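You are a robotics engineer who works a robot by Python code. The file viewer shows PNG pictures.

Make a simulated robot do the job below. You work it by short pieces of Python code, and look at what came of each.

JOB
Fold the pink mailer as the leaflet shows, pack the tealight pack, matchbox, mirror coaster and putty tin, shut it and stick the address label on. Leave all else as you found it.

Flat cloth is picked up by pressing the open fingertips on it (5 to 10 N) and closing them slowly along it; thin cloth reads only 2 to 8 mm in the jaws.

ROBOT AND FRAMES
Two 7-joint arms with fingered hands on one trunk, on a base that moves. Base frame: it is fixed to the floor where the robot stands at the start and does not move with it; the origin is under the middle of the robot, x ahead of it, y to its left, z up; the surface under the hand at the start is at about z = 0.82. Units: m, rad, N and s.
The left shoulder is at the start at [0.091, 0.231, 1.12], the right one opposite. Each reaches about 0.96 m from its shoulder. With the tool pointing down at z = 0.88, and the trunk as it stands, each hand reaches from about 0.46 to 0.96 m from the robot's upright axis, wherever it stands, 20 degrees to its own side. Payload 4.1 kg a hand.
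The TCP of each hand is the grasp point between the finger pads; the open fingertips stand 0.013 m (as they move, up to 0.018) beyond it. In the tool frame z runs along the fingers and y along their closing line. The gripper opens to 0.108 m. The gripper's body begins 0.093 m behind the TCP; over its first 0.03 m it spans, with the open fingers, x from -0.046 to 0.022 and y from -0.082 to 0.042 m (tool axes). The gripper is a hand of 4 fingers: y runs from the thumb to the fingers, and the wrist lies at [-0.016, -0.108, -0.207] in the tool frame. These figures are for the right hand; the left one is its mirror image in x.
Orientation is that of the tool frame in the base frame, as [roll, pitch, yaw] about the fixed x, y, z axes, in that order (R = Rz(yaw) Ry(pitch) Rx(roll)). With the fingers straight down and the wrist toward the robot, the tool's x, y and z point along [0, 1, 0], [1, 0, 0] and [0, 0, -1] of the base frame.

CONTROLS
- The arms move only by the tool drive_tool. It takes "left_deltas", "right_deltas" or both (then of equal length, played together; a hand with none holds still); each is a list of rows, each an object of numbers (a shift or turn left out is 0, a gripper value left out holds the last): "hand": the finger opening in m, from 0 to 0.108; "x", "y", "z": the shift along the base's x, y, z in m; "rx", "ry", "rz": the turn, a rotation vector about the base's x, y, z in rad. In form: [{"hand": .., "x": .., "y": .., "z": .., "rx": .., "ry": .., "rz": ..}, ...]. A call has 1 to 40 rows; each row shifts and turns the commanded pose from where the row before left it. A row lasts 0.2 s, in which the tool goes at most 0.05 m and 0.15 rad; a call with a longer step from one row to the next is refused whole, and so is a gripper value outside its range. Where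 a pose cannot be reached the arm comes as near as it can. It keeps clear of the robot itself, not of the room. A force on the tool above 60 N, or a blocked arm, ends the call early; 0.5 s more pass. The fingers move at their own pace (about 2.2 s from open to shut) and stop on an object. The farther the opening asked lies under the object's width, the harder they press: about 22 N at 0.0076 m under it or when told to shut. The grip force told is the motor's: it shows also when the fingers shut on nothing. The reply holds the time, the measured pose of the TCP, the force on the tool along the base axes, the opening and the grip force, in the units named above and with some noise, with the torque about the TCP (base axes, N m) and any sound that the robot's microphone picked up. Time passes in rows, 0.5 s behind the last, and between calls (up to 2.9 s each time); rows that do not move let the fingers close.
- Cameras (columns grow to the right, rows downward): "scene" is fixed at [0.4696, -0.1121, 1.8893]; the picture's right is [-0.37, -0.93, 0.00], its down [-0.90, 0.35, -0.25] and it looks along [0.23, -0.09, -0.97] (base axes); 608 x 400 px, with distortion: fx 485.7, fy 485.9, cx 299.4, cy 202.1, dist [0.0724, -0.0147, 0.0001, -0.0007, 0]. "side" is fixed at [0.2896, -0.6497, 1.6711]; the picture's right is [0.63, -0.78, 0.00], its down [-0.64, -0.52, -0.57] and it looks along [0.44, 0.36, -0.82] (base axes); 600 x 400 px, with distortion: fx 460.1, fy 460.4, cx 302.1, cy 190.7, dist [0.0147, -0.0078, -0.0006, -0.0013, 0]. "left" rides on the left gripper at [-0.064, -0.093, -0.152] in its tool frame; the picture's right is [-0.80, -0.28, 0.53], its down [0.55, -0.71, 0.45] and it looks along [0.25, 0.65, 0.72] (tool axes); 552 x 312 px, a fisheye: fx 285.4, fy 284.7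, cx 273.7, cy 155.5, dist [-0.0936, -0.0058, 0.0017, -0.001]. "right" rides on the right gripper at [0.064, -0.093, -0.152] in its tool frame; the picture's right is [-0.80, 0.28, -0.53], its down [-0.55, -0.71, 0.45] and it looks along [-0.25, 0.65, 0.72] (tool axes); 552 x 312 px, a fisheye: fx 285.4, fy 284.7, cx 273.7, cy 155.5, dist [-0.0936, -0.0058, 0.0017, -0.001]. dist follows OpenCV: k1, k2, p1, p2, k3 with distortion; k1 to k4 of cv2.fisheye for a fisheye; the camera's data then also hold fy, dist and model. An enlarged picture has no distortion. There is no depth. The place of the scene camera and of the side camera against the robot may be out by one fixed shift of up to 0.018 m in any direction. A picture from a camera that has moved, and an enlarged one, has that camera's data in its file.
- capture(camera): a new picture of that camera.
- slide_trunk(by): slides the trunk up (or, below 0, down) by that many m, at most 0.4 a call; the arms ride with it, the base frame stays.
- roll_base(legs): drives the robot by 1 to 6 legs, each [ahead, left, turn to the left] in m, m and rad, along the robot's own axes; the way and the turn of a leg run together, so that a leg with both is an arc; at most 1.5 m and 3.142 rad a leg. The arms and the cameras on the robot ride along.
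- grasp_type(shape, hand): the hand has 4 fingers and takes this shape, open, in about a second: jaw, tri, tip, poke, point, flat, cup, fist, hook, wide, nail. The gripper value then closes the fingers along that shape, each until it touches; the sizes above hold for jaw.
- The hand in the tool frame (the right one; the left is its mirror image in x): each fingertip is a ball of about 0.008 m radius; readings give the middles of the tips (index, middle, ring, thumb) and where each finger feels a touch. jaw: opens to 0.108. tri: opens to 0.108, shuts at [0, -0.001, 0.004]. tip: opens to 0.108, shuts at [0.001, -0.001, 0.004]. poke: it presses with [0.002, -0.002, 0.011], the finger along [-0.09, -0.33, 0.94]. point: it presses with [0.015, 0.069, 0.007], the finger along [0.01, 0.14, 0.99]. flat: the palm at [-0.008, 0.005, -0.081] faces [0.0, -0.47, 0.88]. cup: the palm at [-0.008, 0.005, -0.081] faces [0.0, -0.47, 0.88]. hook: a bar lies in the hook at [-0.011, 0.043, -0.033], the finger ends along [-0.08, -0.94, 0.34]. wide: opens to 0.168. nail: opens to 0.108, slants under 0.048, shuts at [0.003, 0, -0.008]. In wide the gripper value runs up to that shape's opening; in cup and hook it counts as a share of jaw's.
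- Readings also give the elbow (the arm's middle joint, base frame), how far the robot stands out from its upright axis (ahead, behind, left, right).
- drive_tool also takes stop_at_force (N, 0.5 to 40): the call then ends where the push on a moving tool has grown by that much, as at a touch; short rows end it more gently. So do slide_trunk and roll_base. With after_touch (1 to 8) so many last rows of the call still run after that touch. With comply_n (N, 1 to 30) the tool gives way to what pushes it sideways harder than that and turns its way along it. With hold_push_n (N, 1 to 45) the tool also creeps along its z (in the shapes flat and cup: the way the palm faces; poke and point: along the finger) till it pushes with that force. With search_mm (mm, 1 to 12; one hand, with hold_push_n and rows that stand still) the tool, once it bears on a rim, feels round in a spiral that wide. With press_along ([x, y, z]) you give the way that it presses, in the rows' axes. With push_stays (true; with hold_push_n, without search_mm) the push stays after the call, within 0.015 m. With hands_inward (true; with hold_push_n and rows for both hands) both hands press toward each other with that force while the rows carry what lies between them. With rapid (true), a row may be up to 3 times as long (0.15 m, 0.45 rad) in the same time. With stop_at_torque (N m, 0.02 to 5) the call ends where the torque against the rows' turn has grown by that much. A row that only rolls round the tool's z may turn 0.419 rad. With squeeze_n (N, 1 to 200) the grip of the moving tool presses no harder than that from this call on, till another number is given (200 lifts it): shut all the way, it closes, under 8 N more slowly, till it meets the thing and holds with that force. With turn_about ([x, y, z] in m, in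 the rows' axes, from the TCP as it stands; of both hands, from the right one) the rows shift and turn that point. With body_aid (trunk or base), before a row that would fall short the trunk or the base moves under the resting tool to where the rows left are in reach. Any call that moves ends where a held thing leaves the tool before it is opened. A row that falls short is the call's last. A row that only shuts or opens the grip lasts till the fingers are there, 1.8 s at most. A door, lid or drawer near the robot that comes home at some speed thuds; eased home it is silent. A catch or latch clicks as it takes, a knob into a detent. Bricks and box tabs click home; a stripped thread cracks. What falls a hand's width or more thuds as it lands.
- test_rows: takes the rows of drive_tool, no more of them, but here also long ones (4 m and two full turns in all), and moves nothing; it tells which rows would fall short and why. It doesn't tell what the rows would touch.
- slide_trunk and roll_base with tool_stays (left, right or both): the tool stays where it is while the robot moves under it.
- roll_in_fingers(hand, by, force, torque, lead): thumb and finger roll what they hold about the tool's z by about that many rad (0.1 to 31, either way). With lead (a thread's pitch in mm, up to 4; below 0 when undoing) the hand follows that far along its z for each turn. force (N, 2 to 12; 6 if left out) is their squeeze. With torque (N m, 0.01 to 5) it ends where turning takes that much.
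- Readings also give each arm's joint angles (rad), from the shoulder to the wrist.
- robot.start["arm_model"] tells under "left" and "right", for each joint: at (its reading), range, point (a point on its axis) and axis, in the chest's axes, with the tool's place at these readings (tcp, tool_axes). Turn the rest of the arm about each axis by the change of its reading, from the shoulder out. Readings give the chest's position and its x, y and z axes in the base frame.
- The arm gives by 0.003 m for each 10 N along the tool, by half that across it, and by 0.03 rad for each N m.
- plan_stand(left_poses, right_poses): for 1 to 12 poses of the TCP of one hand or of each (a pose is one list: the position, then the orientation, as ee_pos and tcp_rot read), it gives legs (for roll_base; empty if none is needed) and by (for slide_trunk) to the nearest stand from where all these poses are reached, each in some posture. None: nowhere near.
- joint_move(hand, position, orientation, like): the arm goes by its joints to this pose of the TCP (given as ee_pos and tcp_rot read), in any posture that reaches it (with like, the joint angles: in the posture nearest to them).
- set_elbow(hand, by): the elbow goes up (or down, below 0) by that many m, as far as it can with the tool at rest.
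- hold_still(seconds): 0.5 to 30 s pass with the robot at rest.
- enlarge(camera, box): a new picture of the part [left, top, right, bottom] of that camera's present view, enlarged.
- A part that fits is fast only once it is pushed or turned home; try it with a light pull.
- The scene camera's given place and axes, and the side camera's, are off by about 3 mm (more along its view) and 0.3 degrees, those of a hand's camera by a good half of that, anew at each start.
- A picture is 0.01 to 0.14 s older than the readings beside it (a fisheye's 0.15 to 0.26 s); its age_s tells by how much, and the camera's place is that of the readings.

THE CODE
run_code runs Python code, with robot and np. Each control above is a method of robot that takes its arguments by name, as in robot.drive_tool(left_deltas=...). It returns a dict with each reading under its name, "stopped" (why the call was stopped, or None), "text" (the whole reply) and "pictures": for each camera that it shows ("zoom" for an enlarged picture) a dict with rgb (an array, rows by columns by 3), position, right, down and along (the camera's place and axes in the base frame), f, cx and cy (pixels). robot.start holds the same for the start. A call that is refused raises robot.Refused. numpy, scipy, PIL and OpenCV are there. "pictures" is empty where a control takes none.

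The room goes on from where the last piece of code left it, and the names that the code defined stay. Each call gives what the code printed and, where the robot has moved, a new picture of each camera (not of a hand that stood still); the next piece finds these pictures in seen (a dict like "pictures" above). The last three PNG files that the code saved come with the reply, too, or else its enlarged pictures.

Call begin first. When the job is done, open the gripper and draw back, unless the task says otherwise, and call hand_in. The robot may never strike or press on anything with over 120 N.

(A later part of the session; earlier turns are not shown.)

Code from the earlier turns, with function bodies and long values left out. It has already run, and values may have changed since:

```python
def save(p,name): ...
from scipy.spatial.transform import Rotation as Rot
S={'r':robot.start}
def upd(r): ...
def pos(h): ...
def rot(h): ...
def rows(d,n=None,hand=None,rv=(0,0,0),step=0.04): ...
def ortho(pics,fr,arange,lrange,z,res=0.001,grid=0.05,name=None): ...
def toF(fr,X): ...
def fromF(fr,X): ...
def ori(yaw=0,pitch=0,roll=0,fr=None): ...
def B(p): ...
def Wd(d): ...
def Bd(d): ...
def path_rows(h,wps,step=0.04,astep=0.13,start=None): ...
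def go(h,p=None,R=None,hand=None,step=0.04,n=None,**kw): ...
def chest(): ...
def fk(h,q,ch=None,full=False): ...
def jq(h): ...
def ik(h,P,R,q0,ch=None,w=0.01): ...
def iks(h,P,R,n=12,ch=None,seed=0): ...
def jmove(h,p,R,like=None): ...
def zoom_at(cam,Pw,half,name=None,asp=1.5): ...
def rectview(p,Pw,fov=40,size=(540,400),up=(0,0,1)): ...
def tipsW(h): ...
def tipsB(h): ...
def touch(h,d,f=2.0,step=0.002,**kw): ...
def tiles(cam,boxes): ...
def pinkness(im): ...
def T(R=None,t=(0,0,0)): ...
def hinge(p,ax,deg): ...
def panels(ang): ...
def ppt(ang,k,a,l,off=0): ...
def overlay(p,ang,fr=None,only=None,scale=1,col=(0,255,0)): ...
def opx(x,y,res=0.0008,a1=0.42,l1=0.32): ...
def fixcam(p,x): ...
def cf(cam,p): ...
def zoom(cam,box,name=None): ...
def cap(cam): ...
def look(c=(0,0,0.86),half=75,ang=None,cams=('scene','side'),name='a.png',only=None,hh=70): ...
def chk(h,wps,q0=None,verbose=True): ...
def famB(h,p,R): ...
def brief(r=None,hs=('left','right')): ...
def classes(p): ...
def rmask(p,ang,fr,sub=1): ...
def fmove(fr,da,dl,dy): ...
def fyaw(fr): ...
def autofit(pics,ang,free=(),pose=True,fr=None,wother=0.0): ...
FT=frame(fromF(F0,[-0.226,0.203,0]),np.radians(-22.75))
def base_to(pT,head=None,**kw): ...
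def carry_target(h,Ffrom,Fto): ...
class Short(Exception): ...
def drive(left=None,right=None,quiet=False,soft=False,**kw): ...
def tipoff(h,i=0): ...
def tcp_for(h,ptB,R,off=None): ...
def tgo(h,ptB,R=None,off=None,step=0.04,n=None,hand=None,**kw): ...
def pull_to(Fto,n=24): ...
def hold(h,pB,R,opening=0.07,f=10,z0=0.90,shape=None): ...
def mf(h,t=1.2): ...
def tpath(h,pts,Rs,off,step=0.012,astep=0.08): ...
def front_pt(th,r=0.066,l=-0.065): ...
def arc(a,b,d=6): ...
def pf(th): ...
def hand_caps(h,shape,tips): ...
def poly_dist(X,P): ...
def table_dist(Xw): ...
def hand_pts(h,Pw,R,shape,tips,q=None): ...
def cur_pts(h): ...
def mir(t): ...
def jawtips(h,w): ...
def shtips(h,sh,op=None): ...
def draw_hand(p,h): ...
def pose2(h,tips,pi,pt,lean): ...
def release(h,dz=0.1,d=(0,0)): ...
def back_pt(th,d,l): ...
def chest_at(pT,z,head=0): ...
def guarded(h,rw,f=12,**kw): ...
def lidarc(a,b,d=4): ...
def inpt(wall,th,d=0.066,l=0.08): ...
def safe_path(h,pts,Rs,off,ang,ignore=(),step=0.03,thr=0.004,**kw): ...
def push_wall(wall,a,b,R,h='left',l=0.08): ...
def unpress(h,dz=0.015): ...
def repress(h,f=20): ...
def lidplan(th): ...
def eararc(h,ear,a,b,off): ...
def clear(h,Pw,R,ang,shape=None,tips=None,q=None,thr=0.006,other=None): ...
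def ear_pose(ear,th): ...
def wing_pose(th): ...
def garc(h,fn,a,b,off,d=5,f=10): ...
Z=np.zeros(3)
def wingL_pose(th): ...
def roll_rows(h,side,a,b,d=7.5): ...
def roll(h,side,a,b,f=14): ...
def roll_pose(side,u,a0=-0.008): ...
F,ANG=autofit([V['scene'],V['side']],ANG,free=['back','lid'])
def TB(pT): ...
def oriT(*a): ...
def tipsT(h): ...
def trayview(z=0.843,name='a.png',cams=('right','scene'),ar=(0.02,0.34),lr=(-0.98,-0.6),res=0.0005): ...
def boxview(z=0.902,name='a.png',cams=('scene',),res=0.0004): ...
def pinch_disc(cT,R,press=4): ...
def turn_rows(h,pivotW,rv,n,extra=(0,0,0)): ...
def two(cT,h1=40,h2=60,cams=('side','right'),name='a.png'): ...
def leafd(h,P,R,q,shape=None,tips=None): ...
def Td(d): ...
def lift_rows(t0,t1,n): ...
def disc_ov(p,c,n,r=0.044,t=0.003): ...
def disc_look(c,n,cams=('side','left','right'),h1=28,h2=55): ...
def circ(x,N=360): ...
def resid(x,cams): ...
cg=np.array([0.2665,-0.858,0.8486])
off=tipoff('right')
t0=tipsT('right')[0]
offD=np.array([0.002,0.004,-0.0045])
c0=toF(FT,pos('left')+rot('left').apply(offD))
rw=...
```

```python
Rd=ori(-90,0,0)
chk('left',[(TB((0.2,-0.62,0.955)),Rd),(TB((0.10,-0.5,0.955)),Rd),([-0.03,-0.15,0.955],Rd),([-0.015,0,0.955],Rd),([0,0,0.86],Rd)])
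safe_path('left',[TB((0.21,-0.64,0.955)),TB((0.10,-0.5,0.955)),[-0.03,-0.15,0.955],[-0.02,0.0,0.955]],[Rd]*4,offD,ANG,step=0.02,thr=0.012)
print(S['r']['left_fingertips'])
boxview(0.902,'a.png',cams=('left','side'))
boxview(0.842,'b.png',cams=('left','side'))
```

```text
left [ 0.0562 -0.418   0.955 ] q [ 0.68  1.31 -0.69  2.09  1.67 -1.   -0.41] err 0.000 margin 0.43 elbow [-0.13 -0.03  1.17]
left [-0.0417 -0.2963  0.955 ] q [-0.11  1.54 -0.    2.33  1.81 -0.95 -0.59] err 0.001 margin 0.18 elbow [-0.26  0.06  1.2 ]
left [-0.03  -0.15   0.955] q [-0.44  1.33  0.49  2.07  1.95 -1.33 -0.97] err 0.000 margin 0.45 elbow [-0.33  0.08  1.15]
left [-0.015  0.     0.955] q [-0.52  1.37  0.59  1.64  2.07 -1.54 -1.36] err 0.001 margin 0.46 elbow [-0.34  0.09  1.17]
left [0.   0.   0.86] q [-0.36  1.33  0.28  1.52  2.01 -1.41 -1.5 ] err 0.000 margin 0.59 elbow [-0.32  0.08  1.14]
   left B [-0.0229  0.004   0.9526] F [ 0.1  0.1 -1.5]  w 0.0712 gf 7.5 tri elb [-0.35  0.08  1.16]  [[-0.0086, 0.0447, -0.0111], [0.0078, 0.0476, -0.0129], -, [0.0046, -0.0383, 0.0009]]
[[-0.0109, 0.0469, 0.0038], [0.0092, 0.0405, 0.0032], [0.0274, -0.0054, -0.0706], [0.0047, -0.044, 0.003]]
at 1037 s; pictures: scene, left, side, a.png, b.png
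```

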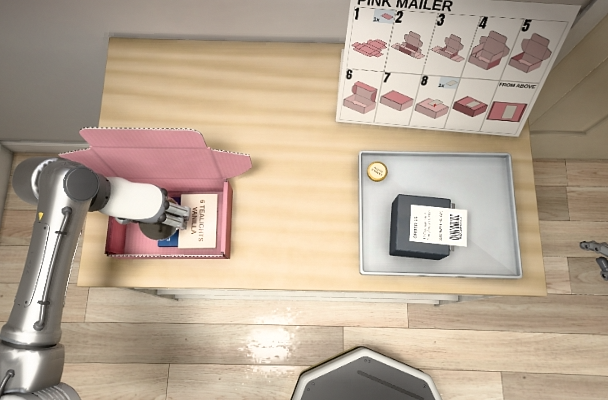

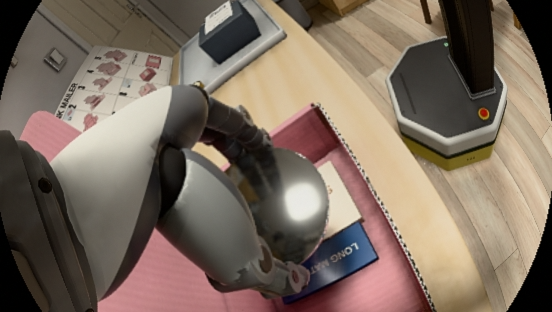

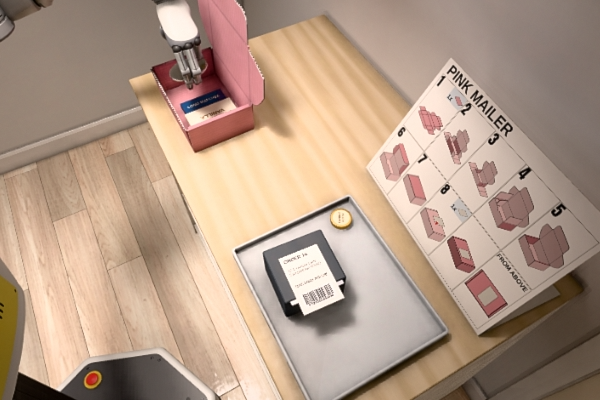

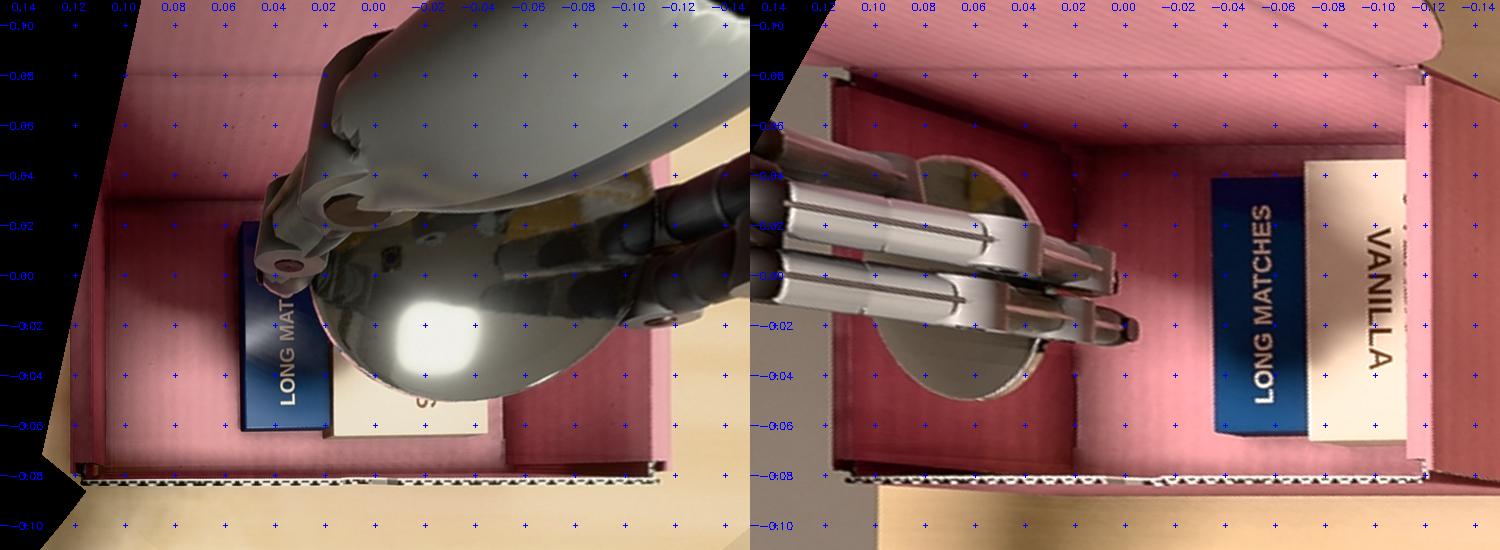

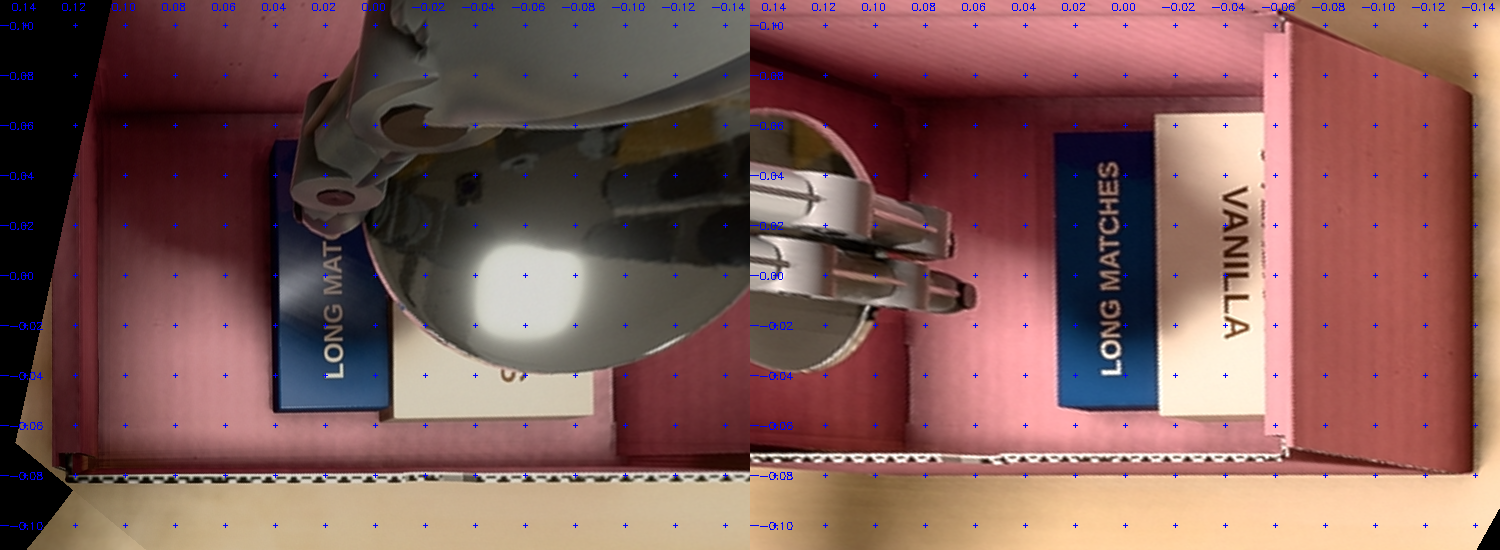

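```python
Rd=ori(-90,6.5,0)
for z in (0.92,0.88,0.855):
    P=tcp_for('left',[-0.002,0.001,z],Rd,offD);q,e,m=ik('left',P,Rd,jq('left'),w=0.05);print(z,round(e,4),round(m,2),clear('left',P,Rd,ANG,q=q,thr=0.015))
safe_path('left',[[-0.004,0.001,0.93],[-0.002,0.001,0.872]],[Rd,Rd],offD,ANG,step=0.012,quiet=True)
print(tipsB('left'))
touch('left',[0,0,-0.022],1.5,step=0.001)
print(tipsB('left'))
look([0,0,0.85],40,cams=('side','left'),hh=70)
```

```text
0.92 0.0006 0.47 {}
0.88 0.0006 0.51 {}
0.855 0.0006 0.52 {'thumb/base': 10, 'thumb/table': 13}
[[-0.0131 -0.0415  0.8671]
 [ 0.007  -0.035   0.867 ]
 [ 0.0249  0.0188  0.9354]
 [ 0.0023  0.049   0.8579]]
STOPPED: stopped in row 20 (left hand): the force on the tool changed by as much as was asked; the commanded pose now l
   left B [-0.0026  0.0056  0.8482] F [ 0.9 -0.5  2.3]  w 0.0718 gf 6.6 tri elb [-0.32  0.06  1.1 ]  [[-0.01, 0.0446, -0.01], [0.0115, 0.0409, 0.0115], -, [0.0051, -0.0394, -0.0001]]
[[-0.0113 -0.0412  0.8484]
 [ 0.0054 -0.0359  0.8487]
 [ 0.0244  0.0189  0.9179]
 [ 0.0025  0.0494  0.8419]]
at 1043 s; pictures: scene, left, side, a.png
```

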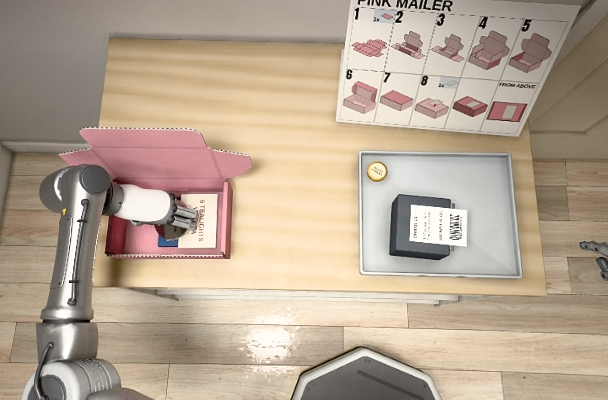

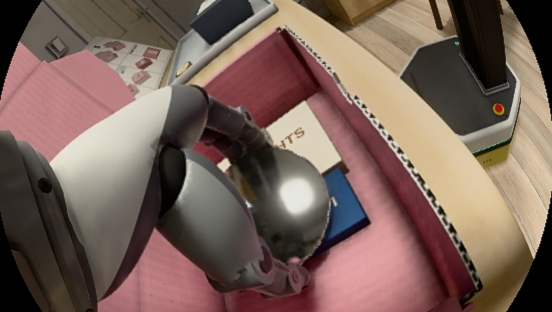

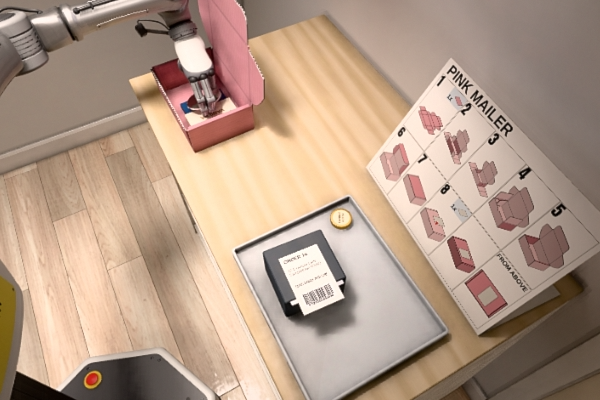

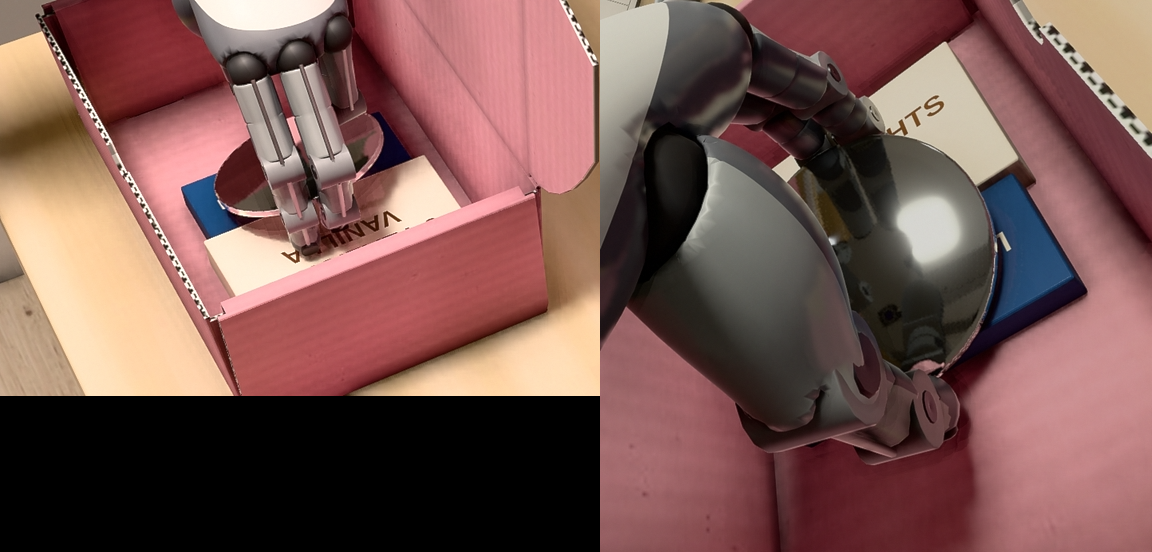

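```python
drive(left=rows(Wd([0,0,0.001]),n=1),quiet=True)
rw=[];prev=0.072
for w in (0.073,0.0765,0.080,0.0835,0.087,0.0905,0.094,0.098):
    d=Wd([0,-(w-prev)*0.35,0]);prev=w
    rw+=[{'hand':w,'x':float(d[0]),'y':float(d[1])},{'x':0.},{'x':0.}]
r=drive(left=rw,soft=True)
print(tipsB('left'))
look([0,0,0.85],40,cams=('side','left'),hh=70)
```

```text
left B [-0.004  -0.0048  0.848 ] F [ 1.2  0.3 -0.4] [-0.3 -0.4  0.3] w 0.0963 gf 0.1 tri elb [-0.32  0.06  1.1 ] 
[[-0.0131 -0.0614  0.8505]
 [ 0.0061 -0.0608  0.8509]
 [ 0.0223  0.0102  0.9068]
 [ 0.003   0.0514  0.8398]]
at 1050 s; pictures: scene, left, side, a.png
```

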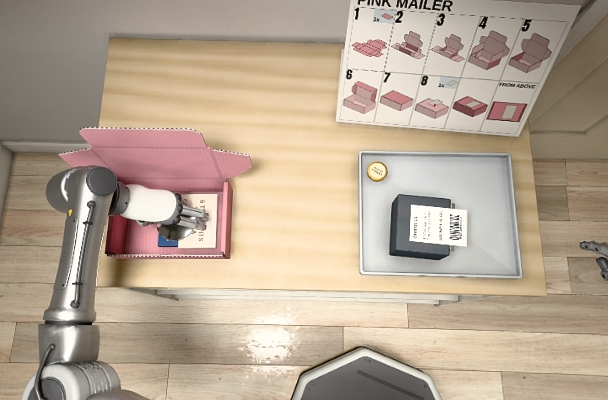

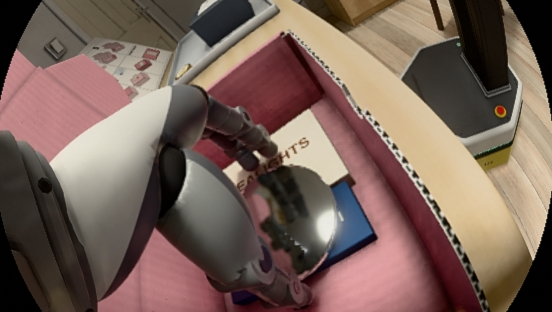

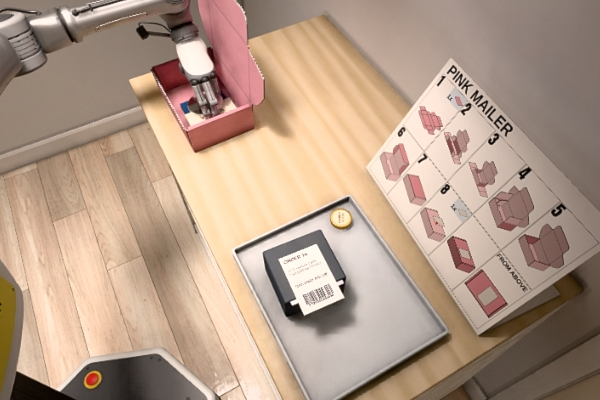

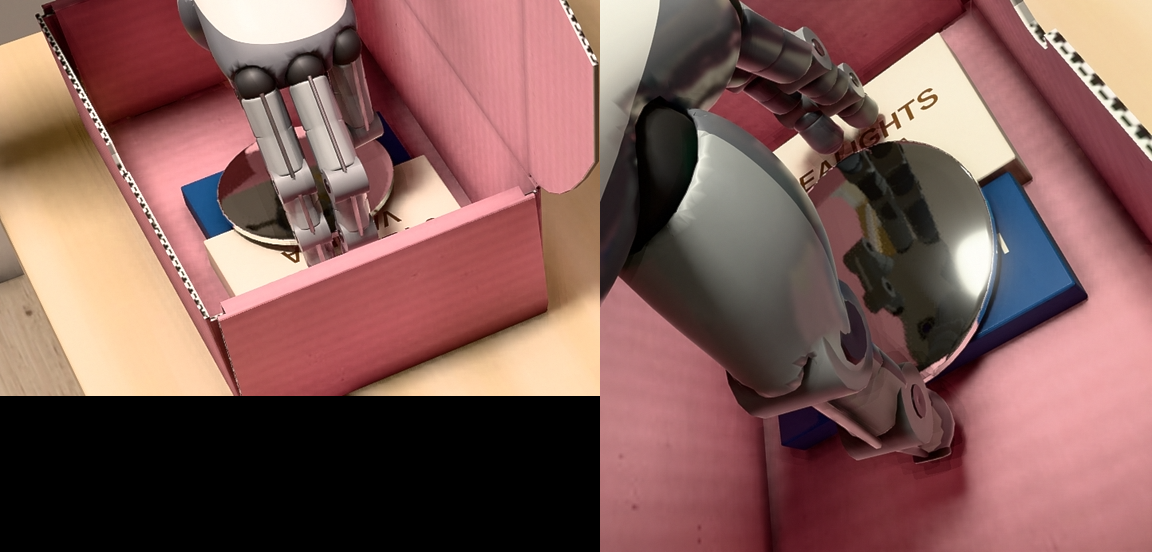

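```python
drive(left=rows(Wd([0,0.003,0.001]),n=1)+rows(Wd([0,0,0.03]),n=4)+rows(Wd([-0.015,0,0.08]),n=4),quiet=True)
boxview(0.846,'b.png',cams=('left','side'))
upd(robot.grasp_type(shape='tip',hand='left'))
Rt=oriT(-35,0,0)
chk('left',[([-0.04,-0.15,0.97],ori(-70)),(TB((0.10,-0.5,0.97)),oriT(-50)),(TB((0.25,-0.63,0.93)),Rt),(TB((0.266,-0.649,0.836)),Rt)])
safe_path('left',[[-0.04,-0.15,0.97],TB((0.10,-0.5,0.97)),TB((0.266,-0.66,0.94))],[ori(-70),oriT(-50),Rt],Z,ANG,step=0.04,thr=0.012)
drive(left=[{'hand':0.056}]+[{'x':0.}]*2,squeeze_n=10);print(S['r']['left_fingertips'])
two([0.266,-0.649,0.835],h1=25,h2=45,cams=('side','left','scene'))
```

```text
left [-0.04 -0.15  0.97] q [-0.51  1.19  0.63  2.23  1.73 -1.3  -0.57] err 0.001 margin 0.29 elbow [-0.38  0.08  1.11]
left [-0.0417 -0.2963  0.97  ] q [-0.54  1.78  0.1   2.51  0.93 -0.57  0.67] err 0.002 margin 0.00 elbow [-0.28  0.07  1.3 ]
left [ 0.106  -0.4289  0.93  ] q [-1.15  2.57  0.48  1.96  0.1  -0.25  2.14] err 0.229 margin 0.00 elbow [-0.11 -0.14  1.39]
left [ 0.1217 -0.4482  0.836 ] q [-1.15  2.57  0.4   1.94 -0.26 -0.24  2.49] err 1.123 margin 0.00 elbow [-0.11 -0.14  1.39]
  > left hand out of reach, approached as far as the arm can: row 13 (row 13: joint 1, 2 at its end (1 is at the shoulder); short by 0.009 m and 0.017 rad)
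   left B [ 0.0896 -0.4249  0.9471] F [-0.1 -0.2  0.6]  w 0.1004 gf 0.0 tip elb [-0.12 -0.14  1.4 ] 
Traceback (most recent call last):
  File "code132", line 6, in <module>
    safe_path('left',[[-0.04,-0.15,0.97],TB((0.10,-0.5,0.97)),TB((0.266,-0.66,0.94))],[ori(-70),oriT(-50),Rt],Z,ANG,step=0.04,thr=0.012)
    ~~~~~~~~~^^^^^^^^^^^^^^^^^^^^^^^^^^^^^^^^^^^^^^^^^^^^^^^^^^^^^^^^^^^^^^^^^^^^^^^^^^^^^^^^^^^^^^^^^^^^^^^^^^^^^^^^^^^^^^^^^^^^^^^^^^^
  File "code52", line 16, in safe_path
    return drive(**{h:rw},**kw)
  File "code27", line 15, in drive
    if short and not soft: raise Short('row fell short')
                           ^^^^^^^^^^^^^^^^^^^^^^^^^^^^^
Short: row fell short
at 1060 s; pictures: scene, left, side, b.png
```

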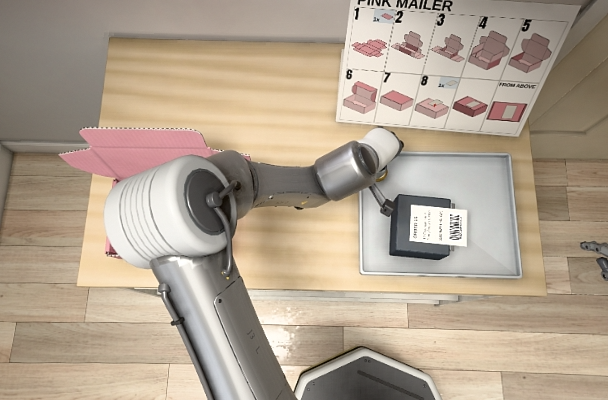

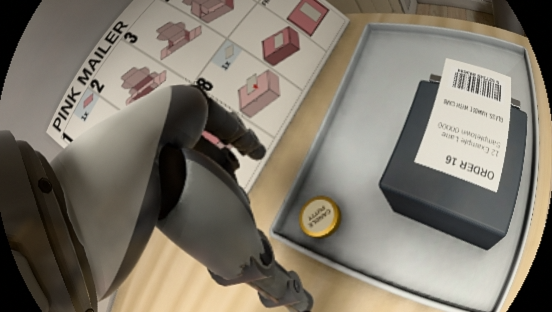

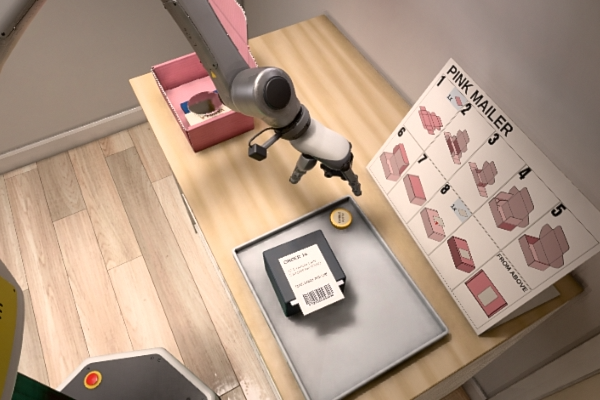

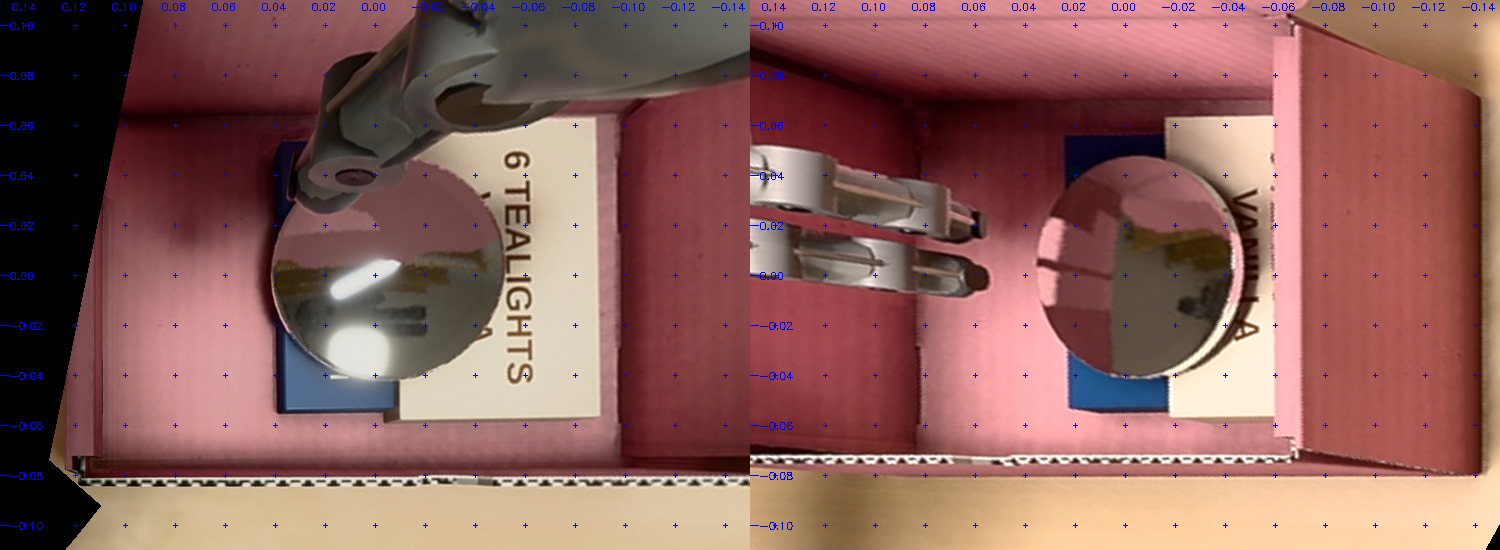

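```python
print(jq('left'))
for q,*rest in iks('left',pos('left'),rot('left'))[:6]: print(np.round(q,2),rest)
famB('left',TB((0.266,-0.649,0.836)),Rt)
famB('left',B(pos('left')),rot('left'))
two([0.266,-0.649,0.835],h1=25,h2=40,cams=('side','left'))
```

```text
[-1.15   2.553  0.501  1.991  0.148 -0.25   2.039]
[ 1.35  1.42 -1.57  1.89 -1.91  0.65 -2.47] [np.float64(0.0008804101229918027), np.float64(0.5317314839903897)]
[ 0.41  0.91 -0.36  2.2   0.79 -1.43  0.55] [np.float64(0.0032015786397452907), np.float64(0.3138232842129933)]
[ 0.75  1.34 -0.98  2.22  0.82 -0.98  0.92] [np.float64(0.0006351557435312049), np.float64(0.2919538602518199)]
[-1.15  2.56  0.5   1.98  0.16 -0.25  2.03] [np.float64(0.002786540680969766), np.float64(1.1102230246251565e-15)]
[ 0.7  -0.23  0.59  2.05 -0.12 -2.01 -0.69] [np.float64(0.0068934782289305505), np.float64(4.440892098500626e-16)]
[ 0.97 -0.4   1.33  2.15  2.79  1.94  1.75] [np.float64(0.00278202305968934), np.float64(5.551115123125783e-17)]
  famB left [ 0.64  1.1  -1.02  1.97  0.6  -0.92  0.93] 0.0 0.55
  famB left [ 0.75  1.34 -0.98  2.22  0.82 -0.98  0.92] 0.001 0.29
at 1062 s; pictures: a.png
```

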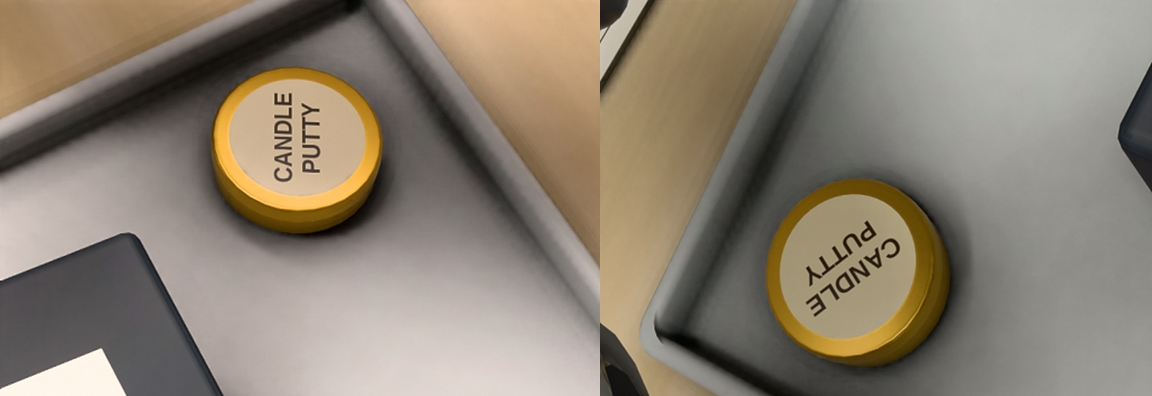

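```python
tinL=V_t=zoom_at('left',fromF(FT,[0.266,-0.649,0.835]),40,asp=1.5)
r=upd(robot.set_elbow(hand='left',by=-0.22));brief(r,['left']);print(jq('left'))
```

```text
> left hand out of reach, approached as far as the arm can: row 1
   left B [ 0.0895 -0.4249  0.9468] F [-0.4  0.3 -0.2]  w 0.1004 gf 0.1 tip elb [-0.12 -0.14  1.39] 
[-1.15   2.553  0.499  1.99   0.148 -0.25   2.039]
at 1066 s; pictures: scene, side, 1078_zoom.png
```

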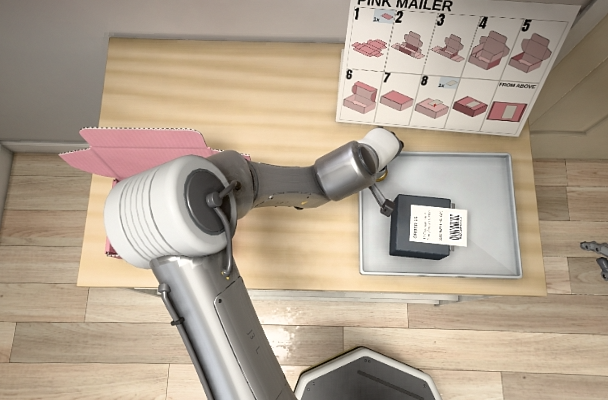

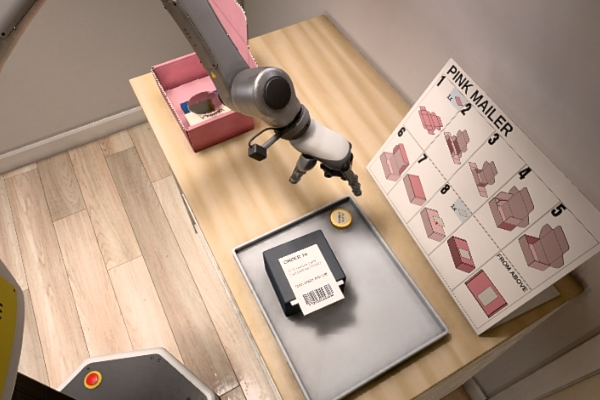

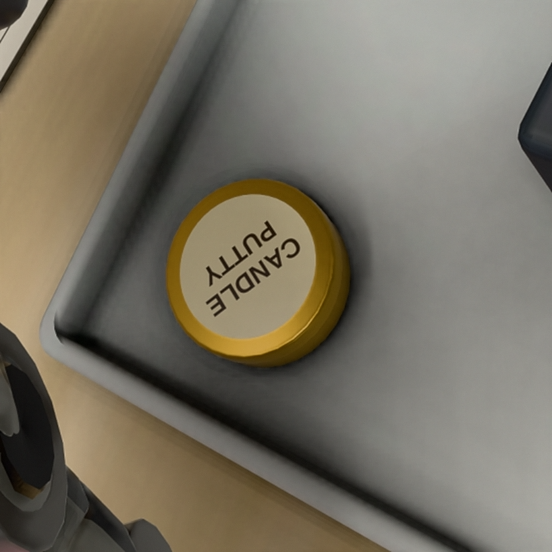

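```python
go('left',TB((0.15,-0.56,1.02)),oriT(-45),quiet=True)
go('left',TB((0.13,-0.56,1.12)),oriT(-45))
q0=jq('left');print(q0)
pT=TB((0.18,-0.62,1.10));q1=famB('left',pT,Rt)
def jcheck(h,q0,q1):
    for t in np.linspace(0,1,11):
        q=q0+(q1-q0)*t;P,R,pts=fk(h,q,full=True)[:3]
        R=R if isinstance(R,Rot) else Rot.from_matrix(R)
        print(round(t,1),toF(FT,P).round(2),toF(FT,pts[3]).round(2),clear(h,P,R,ANG,q=q,thr=0.04))
jcheck('left',q0,q1)
```

```text
left B [-0.0139 -0.3558  1.1207] F [-0.8 -0.4 -0.7]  w 0.1004 gf 0.1 tip elb [-0.29 -0.1   1.54] 
[-0.058  2.557 -0.37   2.381  0.278  0.091  1.855]
  famB left [ 0.91  1.5  -0.73  2.45  1.18 -1.22  1.  ] 0.002 0.07
0.0 [ 0.13 -0.56  1.12] [-0.16 -0.3   1.53] {}
0.1 [ 0.16 -0.55  1.14] [-0.16 -0.27  1.51] {}
0.2 [ 0.18 -0.54  1.16] [-0.16 -0.24  1.48] {}
0.3 [ 0.2  -0.53  1.17] [-0.16 -0.21  1.45] {}
0.4 [ 0.22 -0.53  1.17] [-0.15 -0.19  1.42] {}
0.5 [ 0.23 -0.53  1.16] [-0.14 -0.18  1.39] {}
0.6 [ 0.23 -0.53  1.15] [-0.12 -0.17  1.35] {}
0.7 [ 0.23 -0.55  1.14] [-0.09 -0.17  1.32] {}
0.8 [ 0.22 -0.57  1.12] [-0.06 -0.18  1.3 ] {}
0.9 [ 0.2  -0.59  1.11] [-0.03 -0.2   1.28] {}
1.0 [ 0.18 -0.62  1.1 ] [-0.   -0.22  1.26] {}
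at 1072 s; pictures: scene, left, side
```

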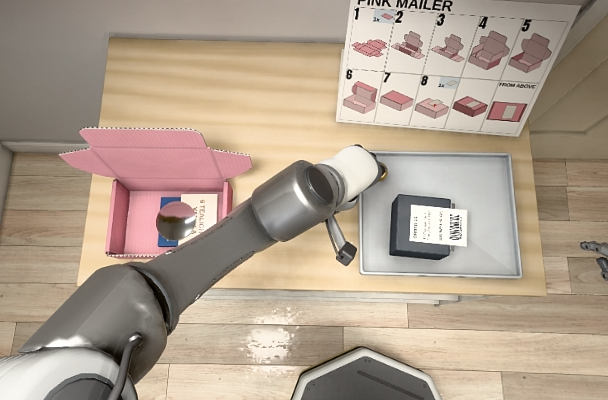

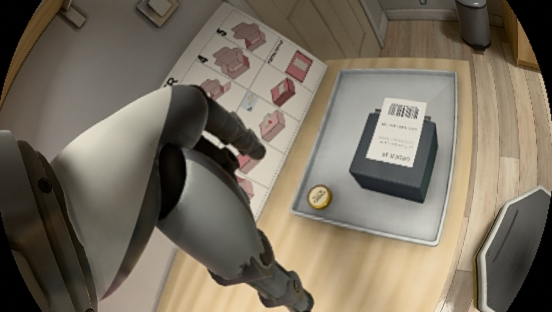

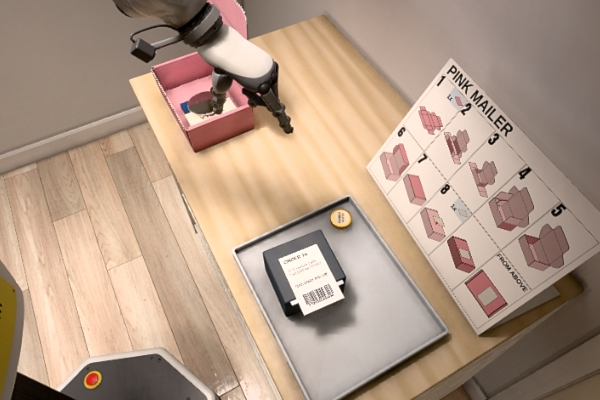

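```python
pT=TB((0.24,-0.66,1.04));q1=famB('left',pT,Rt)
jcheck('left',jq('left'),q1)
jmove('left',pT,Rt,q1)
drive(left=[{'hand':0.058}],quiet=True)
safe_path('left',[TB((0.266,-0.649,0.885))],[Rt],Z,ANG,step=0.03)
print(S['r']['left_fingertips'],jq('left'))
tin2=zoom_at('left',fromF(FT,[0.266,-0.649,0.835]),50,asp=1.0)
save(np.hstack([tinL['rgb'],tin2['rgb']]),'a.png')
save(np.hstack([ortho([tinL],FT,(0.22,0.33),(-0.70,-0.59),0.84,res=0.0002,grid=0.01),ortho([tin2],FT,(0.22,0.33),(-0.70,-0.59),0.84,res=0.0002,grid=0.01)]),'b.png')
```

```text
famB left [ 1.07  1.37 -1.09  2.25  1.   -1.09  1.02] 0.001 0.27
0.0 [ 0.13 -0.56  1.12] [-0.16 -0.3   1.53] {}
0.1 [ 0.16 -0.54  1.14] [-0.16 -0.26  1.51] {}
0.2 [ 0.2  -0.52  1.15] [-0.17 -0.23  1.47] {}
0.3 [ 0.22 -0.51  1.16] [-0.16 -0.2   1.44] {}
0.4 [ 0.24 -0.5   1.15] [-0.14 -0.18  1.4 ] {}
0.5 [ 0.26 -0.5   1.13] [-0.12 -0.17  1.36] {}
0.6 [ 0.27 -0.52  1.11] [-0.1  -0.17  1.32] {}
0.7 [ 0.27 -0.54  1.09] [-0.06 -0.18  1.29] {}
0.8 [ 0.27 -0.58  1.07] [-0.03 -0.2   1.27] {}
0.9 [ 0.26 -0.62  1.05] [ 0.01 -0.23  1.25] {}
1.0 [ 0.24 -0.66  1.04] [ 0.04 -0.26  1.24] {}
   left B [ 0.0951 -0.4601  1.0396] F [-0.7 -0.8  0.7]  w 0.1004 gf 0.0 tip elb [-0.1  -0.06  1.24] 
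   q [ 1.051  1.37  -1.051  2.264  1.007 -1.105  1.019]
   left B [ 0.1206 -0.4455  0.8835] F [ 0.8 -0.7 -0.5]  w 0.0604 gf 0.1 tip elb [-0.11 -0.06  1.15] 
[[0.0002, 0.0366, 0.0039], [0.0099, -0.0037, -0.0506], [0.0265, -0.0083, -0.06], [0.0041, -0.0375, 0.0024]] [ 0.796  1.229 -1.148  2.058  0.677 -0.895  1.019]
at 1081 s; pictures: scene, left, side, a.png, b.png
```

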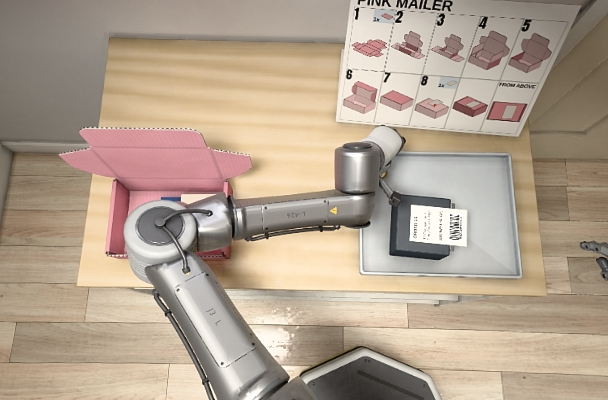

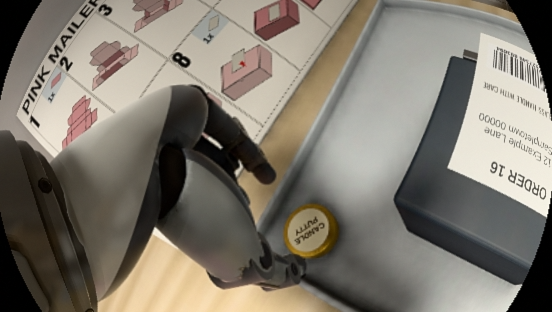

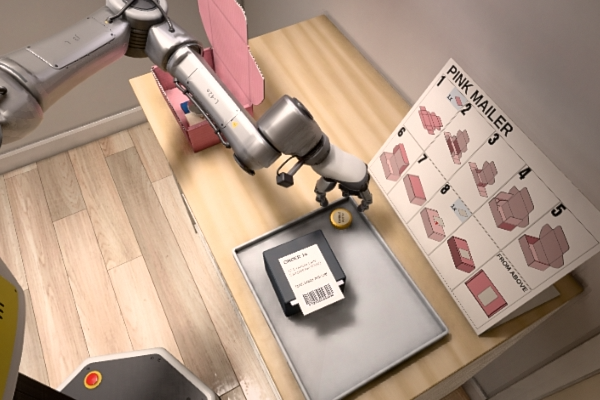

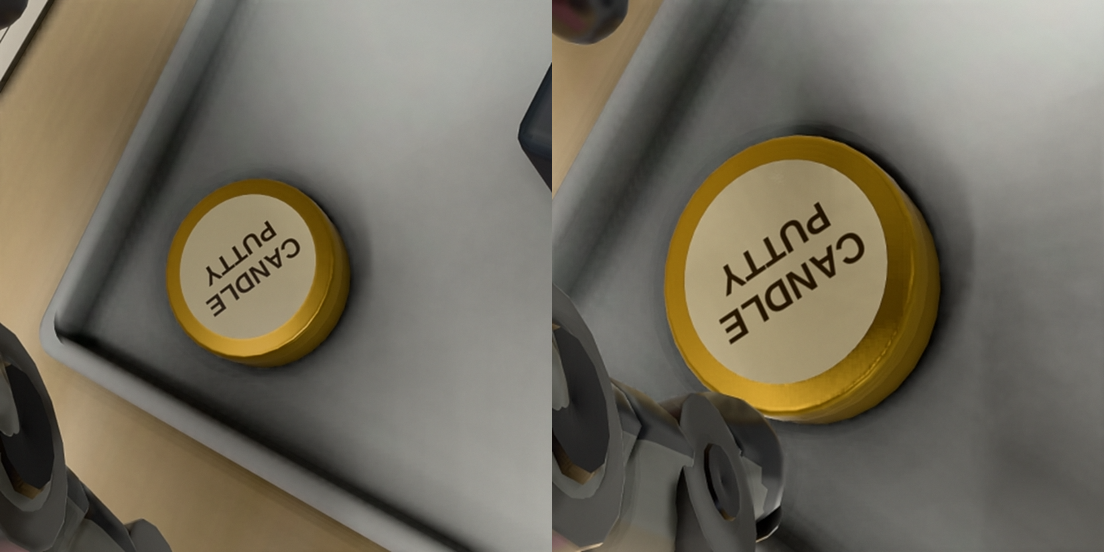

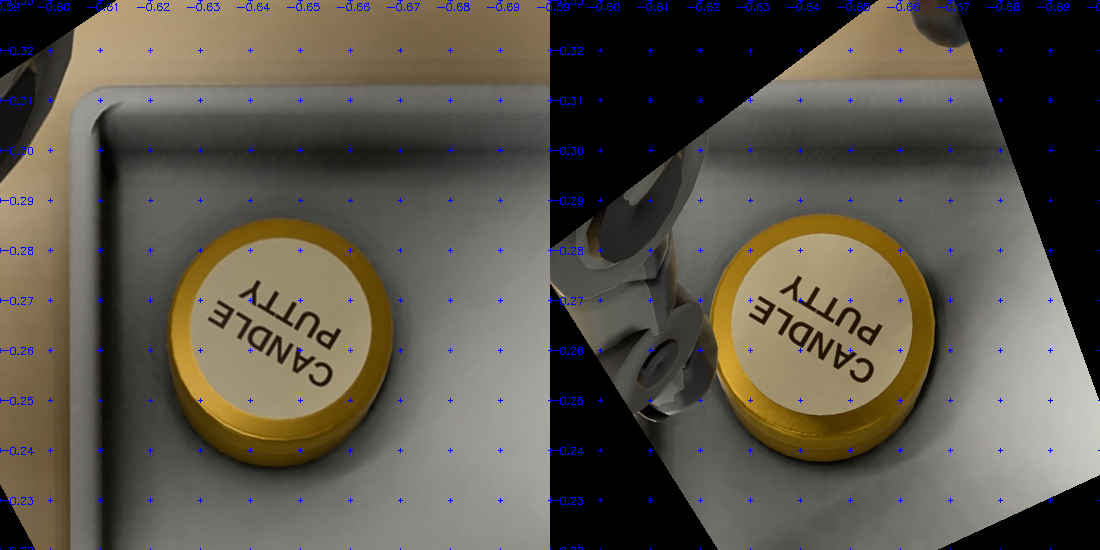

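```python
drive(left=[{'hand':0.054}],quiet=True)
t=np.array(S['r']['left_fingertips']);offT=(t[0]+t[3])/2;print(t[[0,3]],offT)
tgo('left',TB((0.265,-0.645,0.858)),Rt,offT,step=0.01,quiet=True)
print(tipsT('left')[[0,3]])
tgo('left',TB((0.265,-0.645,0.8335)),Rt,offT,step=0.002,stop_at_force=1.8)
print(tipsT('left')[[0,3]])
two([0.266,-0.649,0.835],h1=25,h2=55,cams=('side','left'))
```

```text
[[ 0.0002  0.0356  0.0039]
 [ 0.0036 -0.0356  0.0034]] [0.0019 0.     0.0036]
[[ 0.2939 -0.6681  0.8593]
 [ 0.2374 -0.6246  0.8602]]
STOPPED: stopped in row 14 (left hand): the force on the tool changed by as much as was asked; the commanded pose now l
   left B [ 0.1186 -0.4471  0.8389] F [-0.4  0.9  0.5]  w 0.0543 gf 0.1 tip elb [-0.11 -0.07  1.12]  [[-0.0035, 0.0371, 0.0128], -, -, -]
[[ 0.2922 -0.6682  0.8353]
 [ 0.2357 -0.6247  0.8352]]
at 1087 s; pictures: scene, left, side, a.png
```

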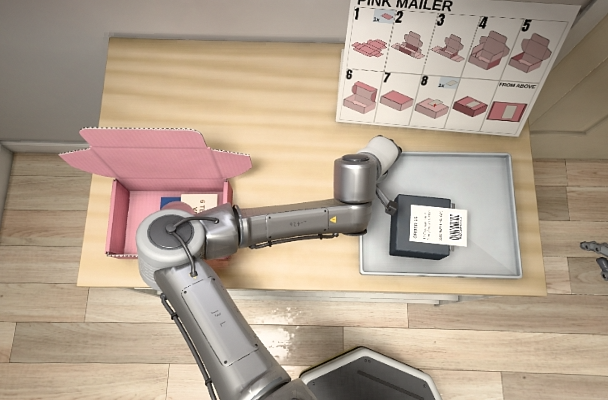

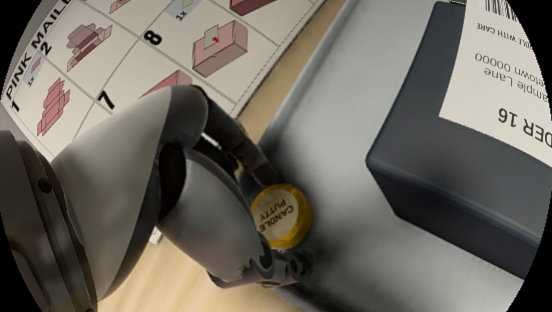

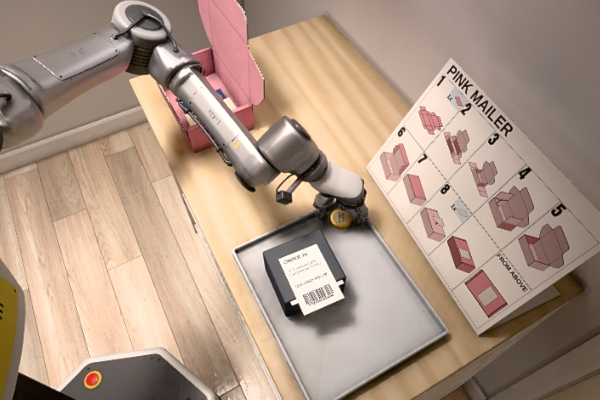

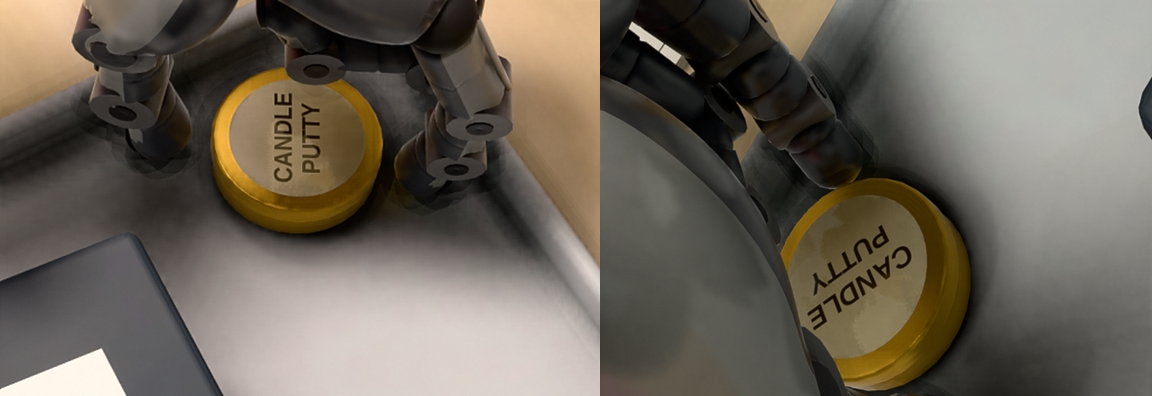

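```python
drive(left=rows(Td([0.0005,0.001,0.0006]),n=1),quiet=True)
r=drive(left=[{'hand':0.048},{'x':0.},{'hand':0.03}]+[{'x':0.}]*5,squeeze_n=8)
print(tipsT('left')[[0,3]])
r=drive(left=rows([0,0,0.012],n=4)+[{'x':0.}]*5)
two([0.266,-0.649,0.845],h1=25,h2=55,cams=('side','left'))
```

```text
left B [ 0.1197 -0.4468  0.8389] F [ 0.  -0.1 -0.4] [-0.1  0.   0.4] w 0.0374 gf 8.3 tip elb [-0.11 -0.07  1.12]  [[0.0011, 0.0213, 0.0047], -, -, [0.0026, -0.0231, 0.0036]]
[[ 0.2861 -0.6636  0.8349]
 [ 0.2415 -0.6296  0.8363]]
   left B [ 0.1212 -0.447   0.8511] F [ 0.4 -0.  -0.6] [ 0.2 -0.  -0.3] w 0.0376 gf 7.4 tip elb [-0.11 -0.07  1.13]  [[0.0011, 0.0224, 0.0055], -, -, [0.0011, -0.0229, 0.0031]]
at 1092 s; pictures: scene, left, side, a.png
```

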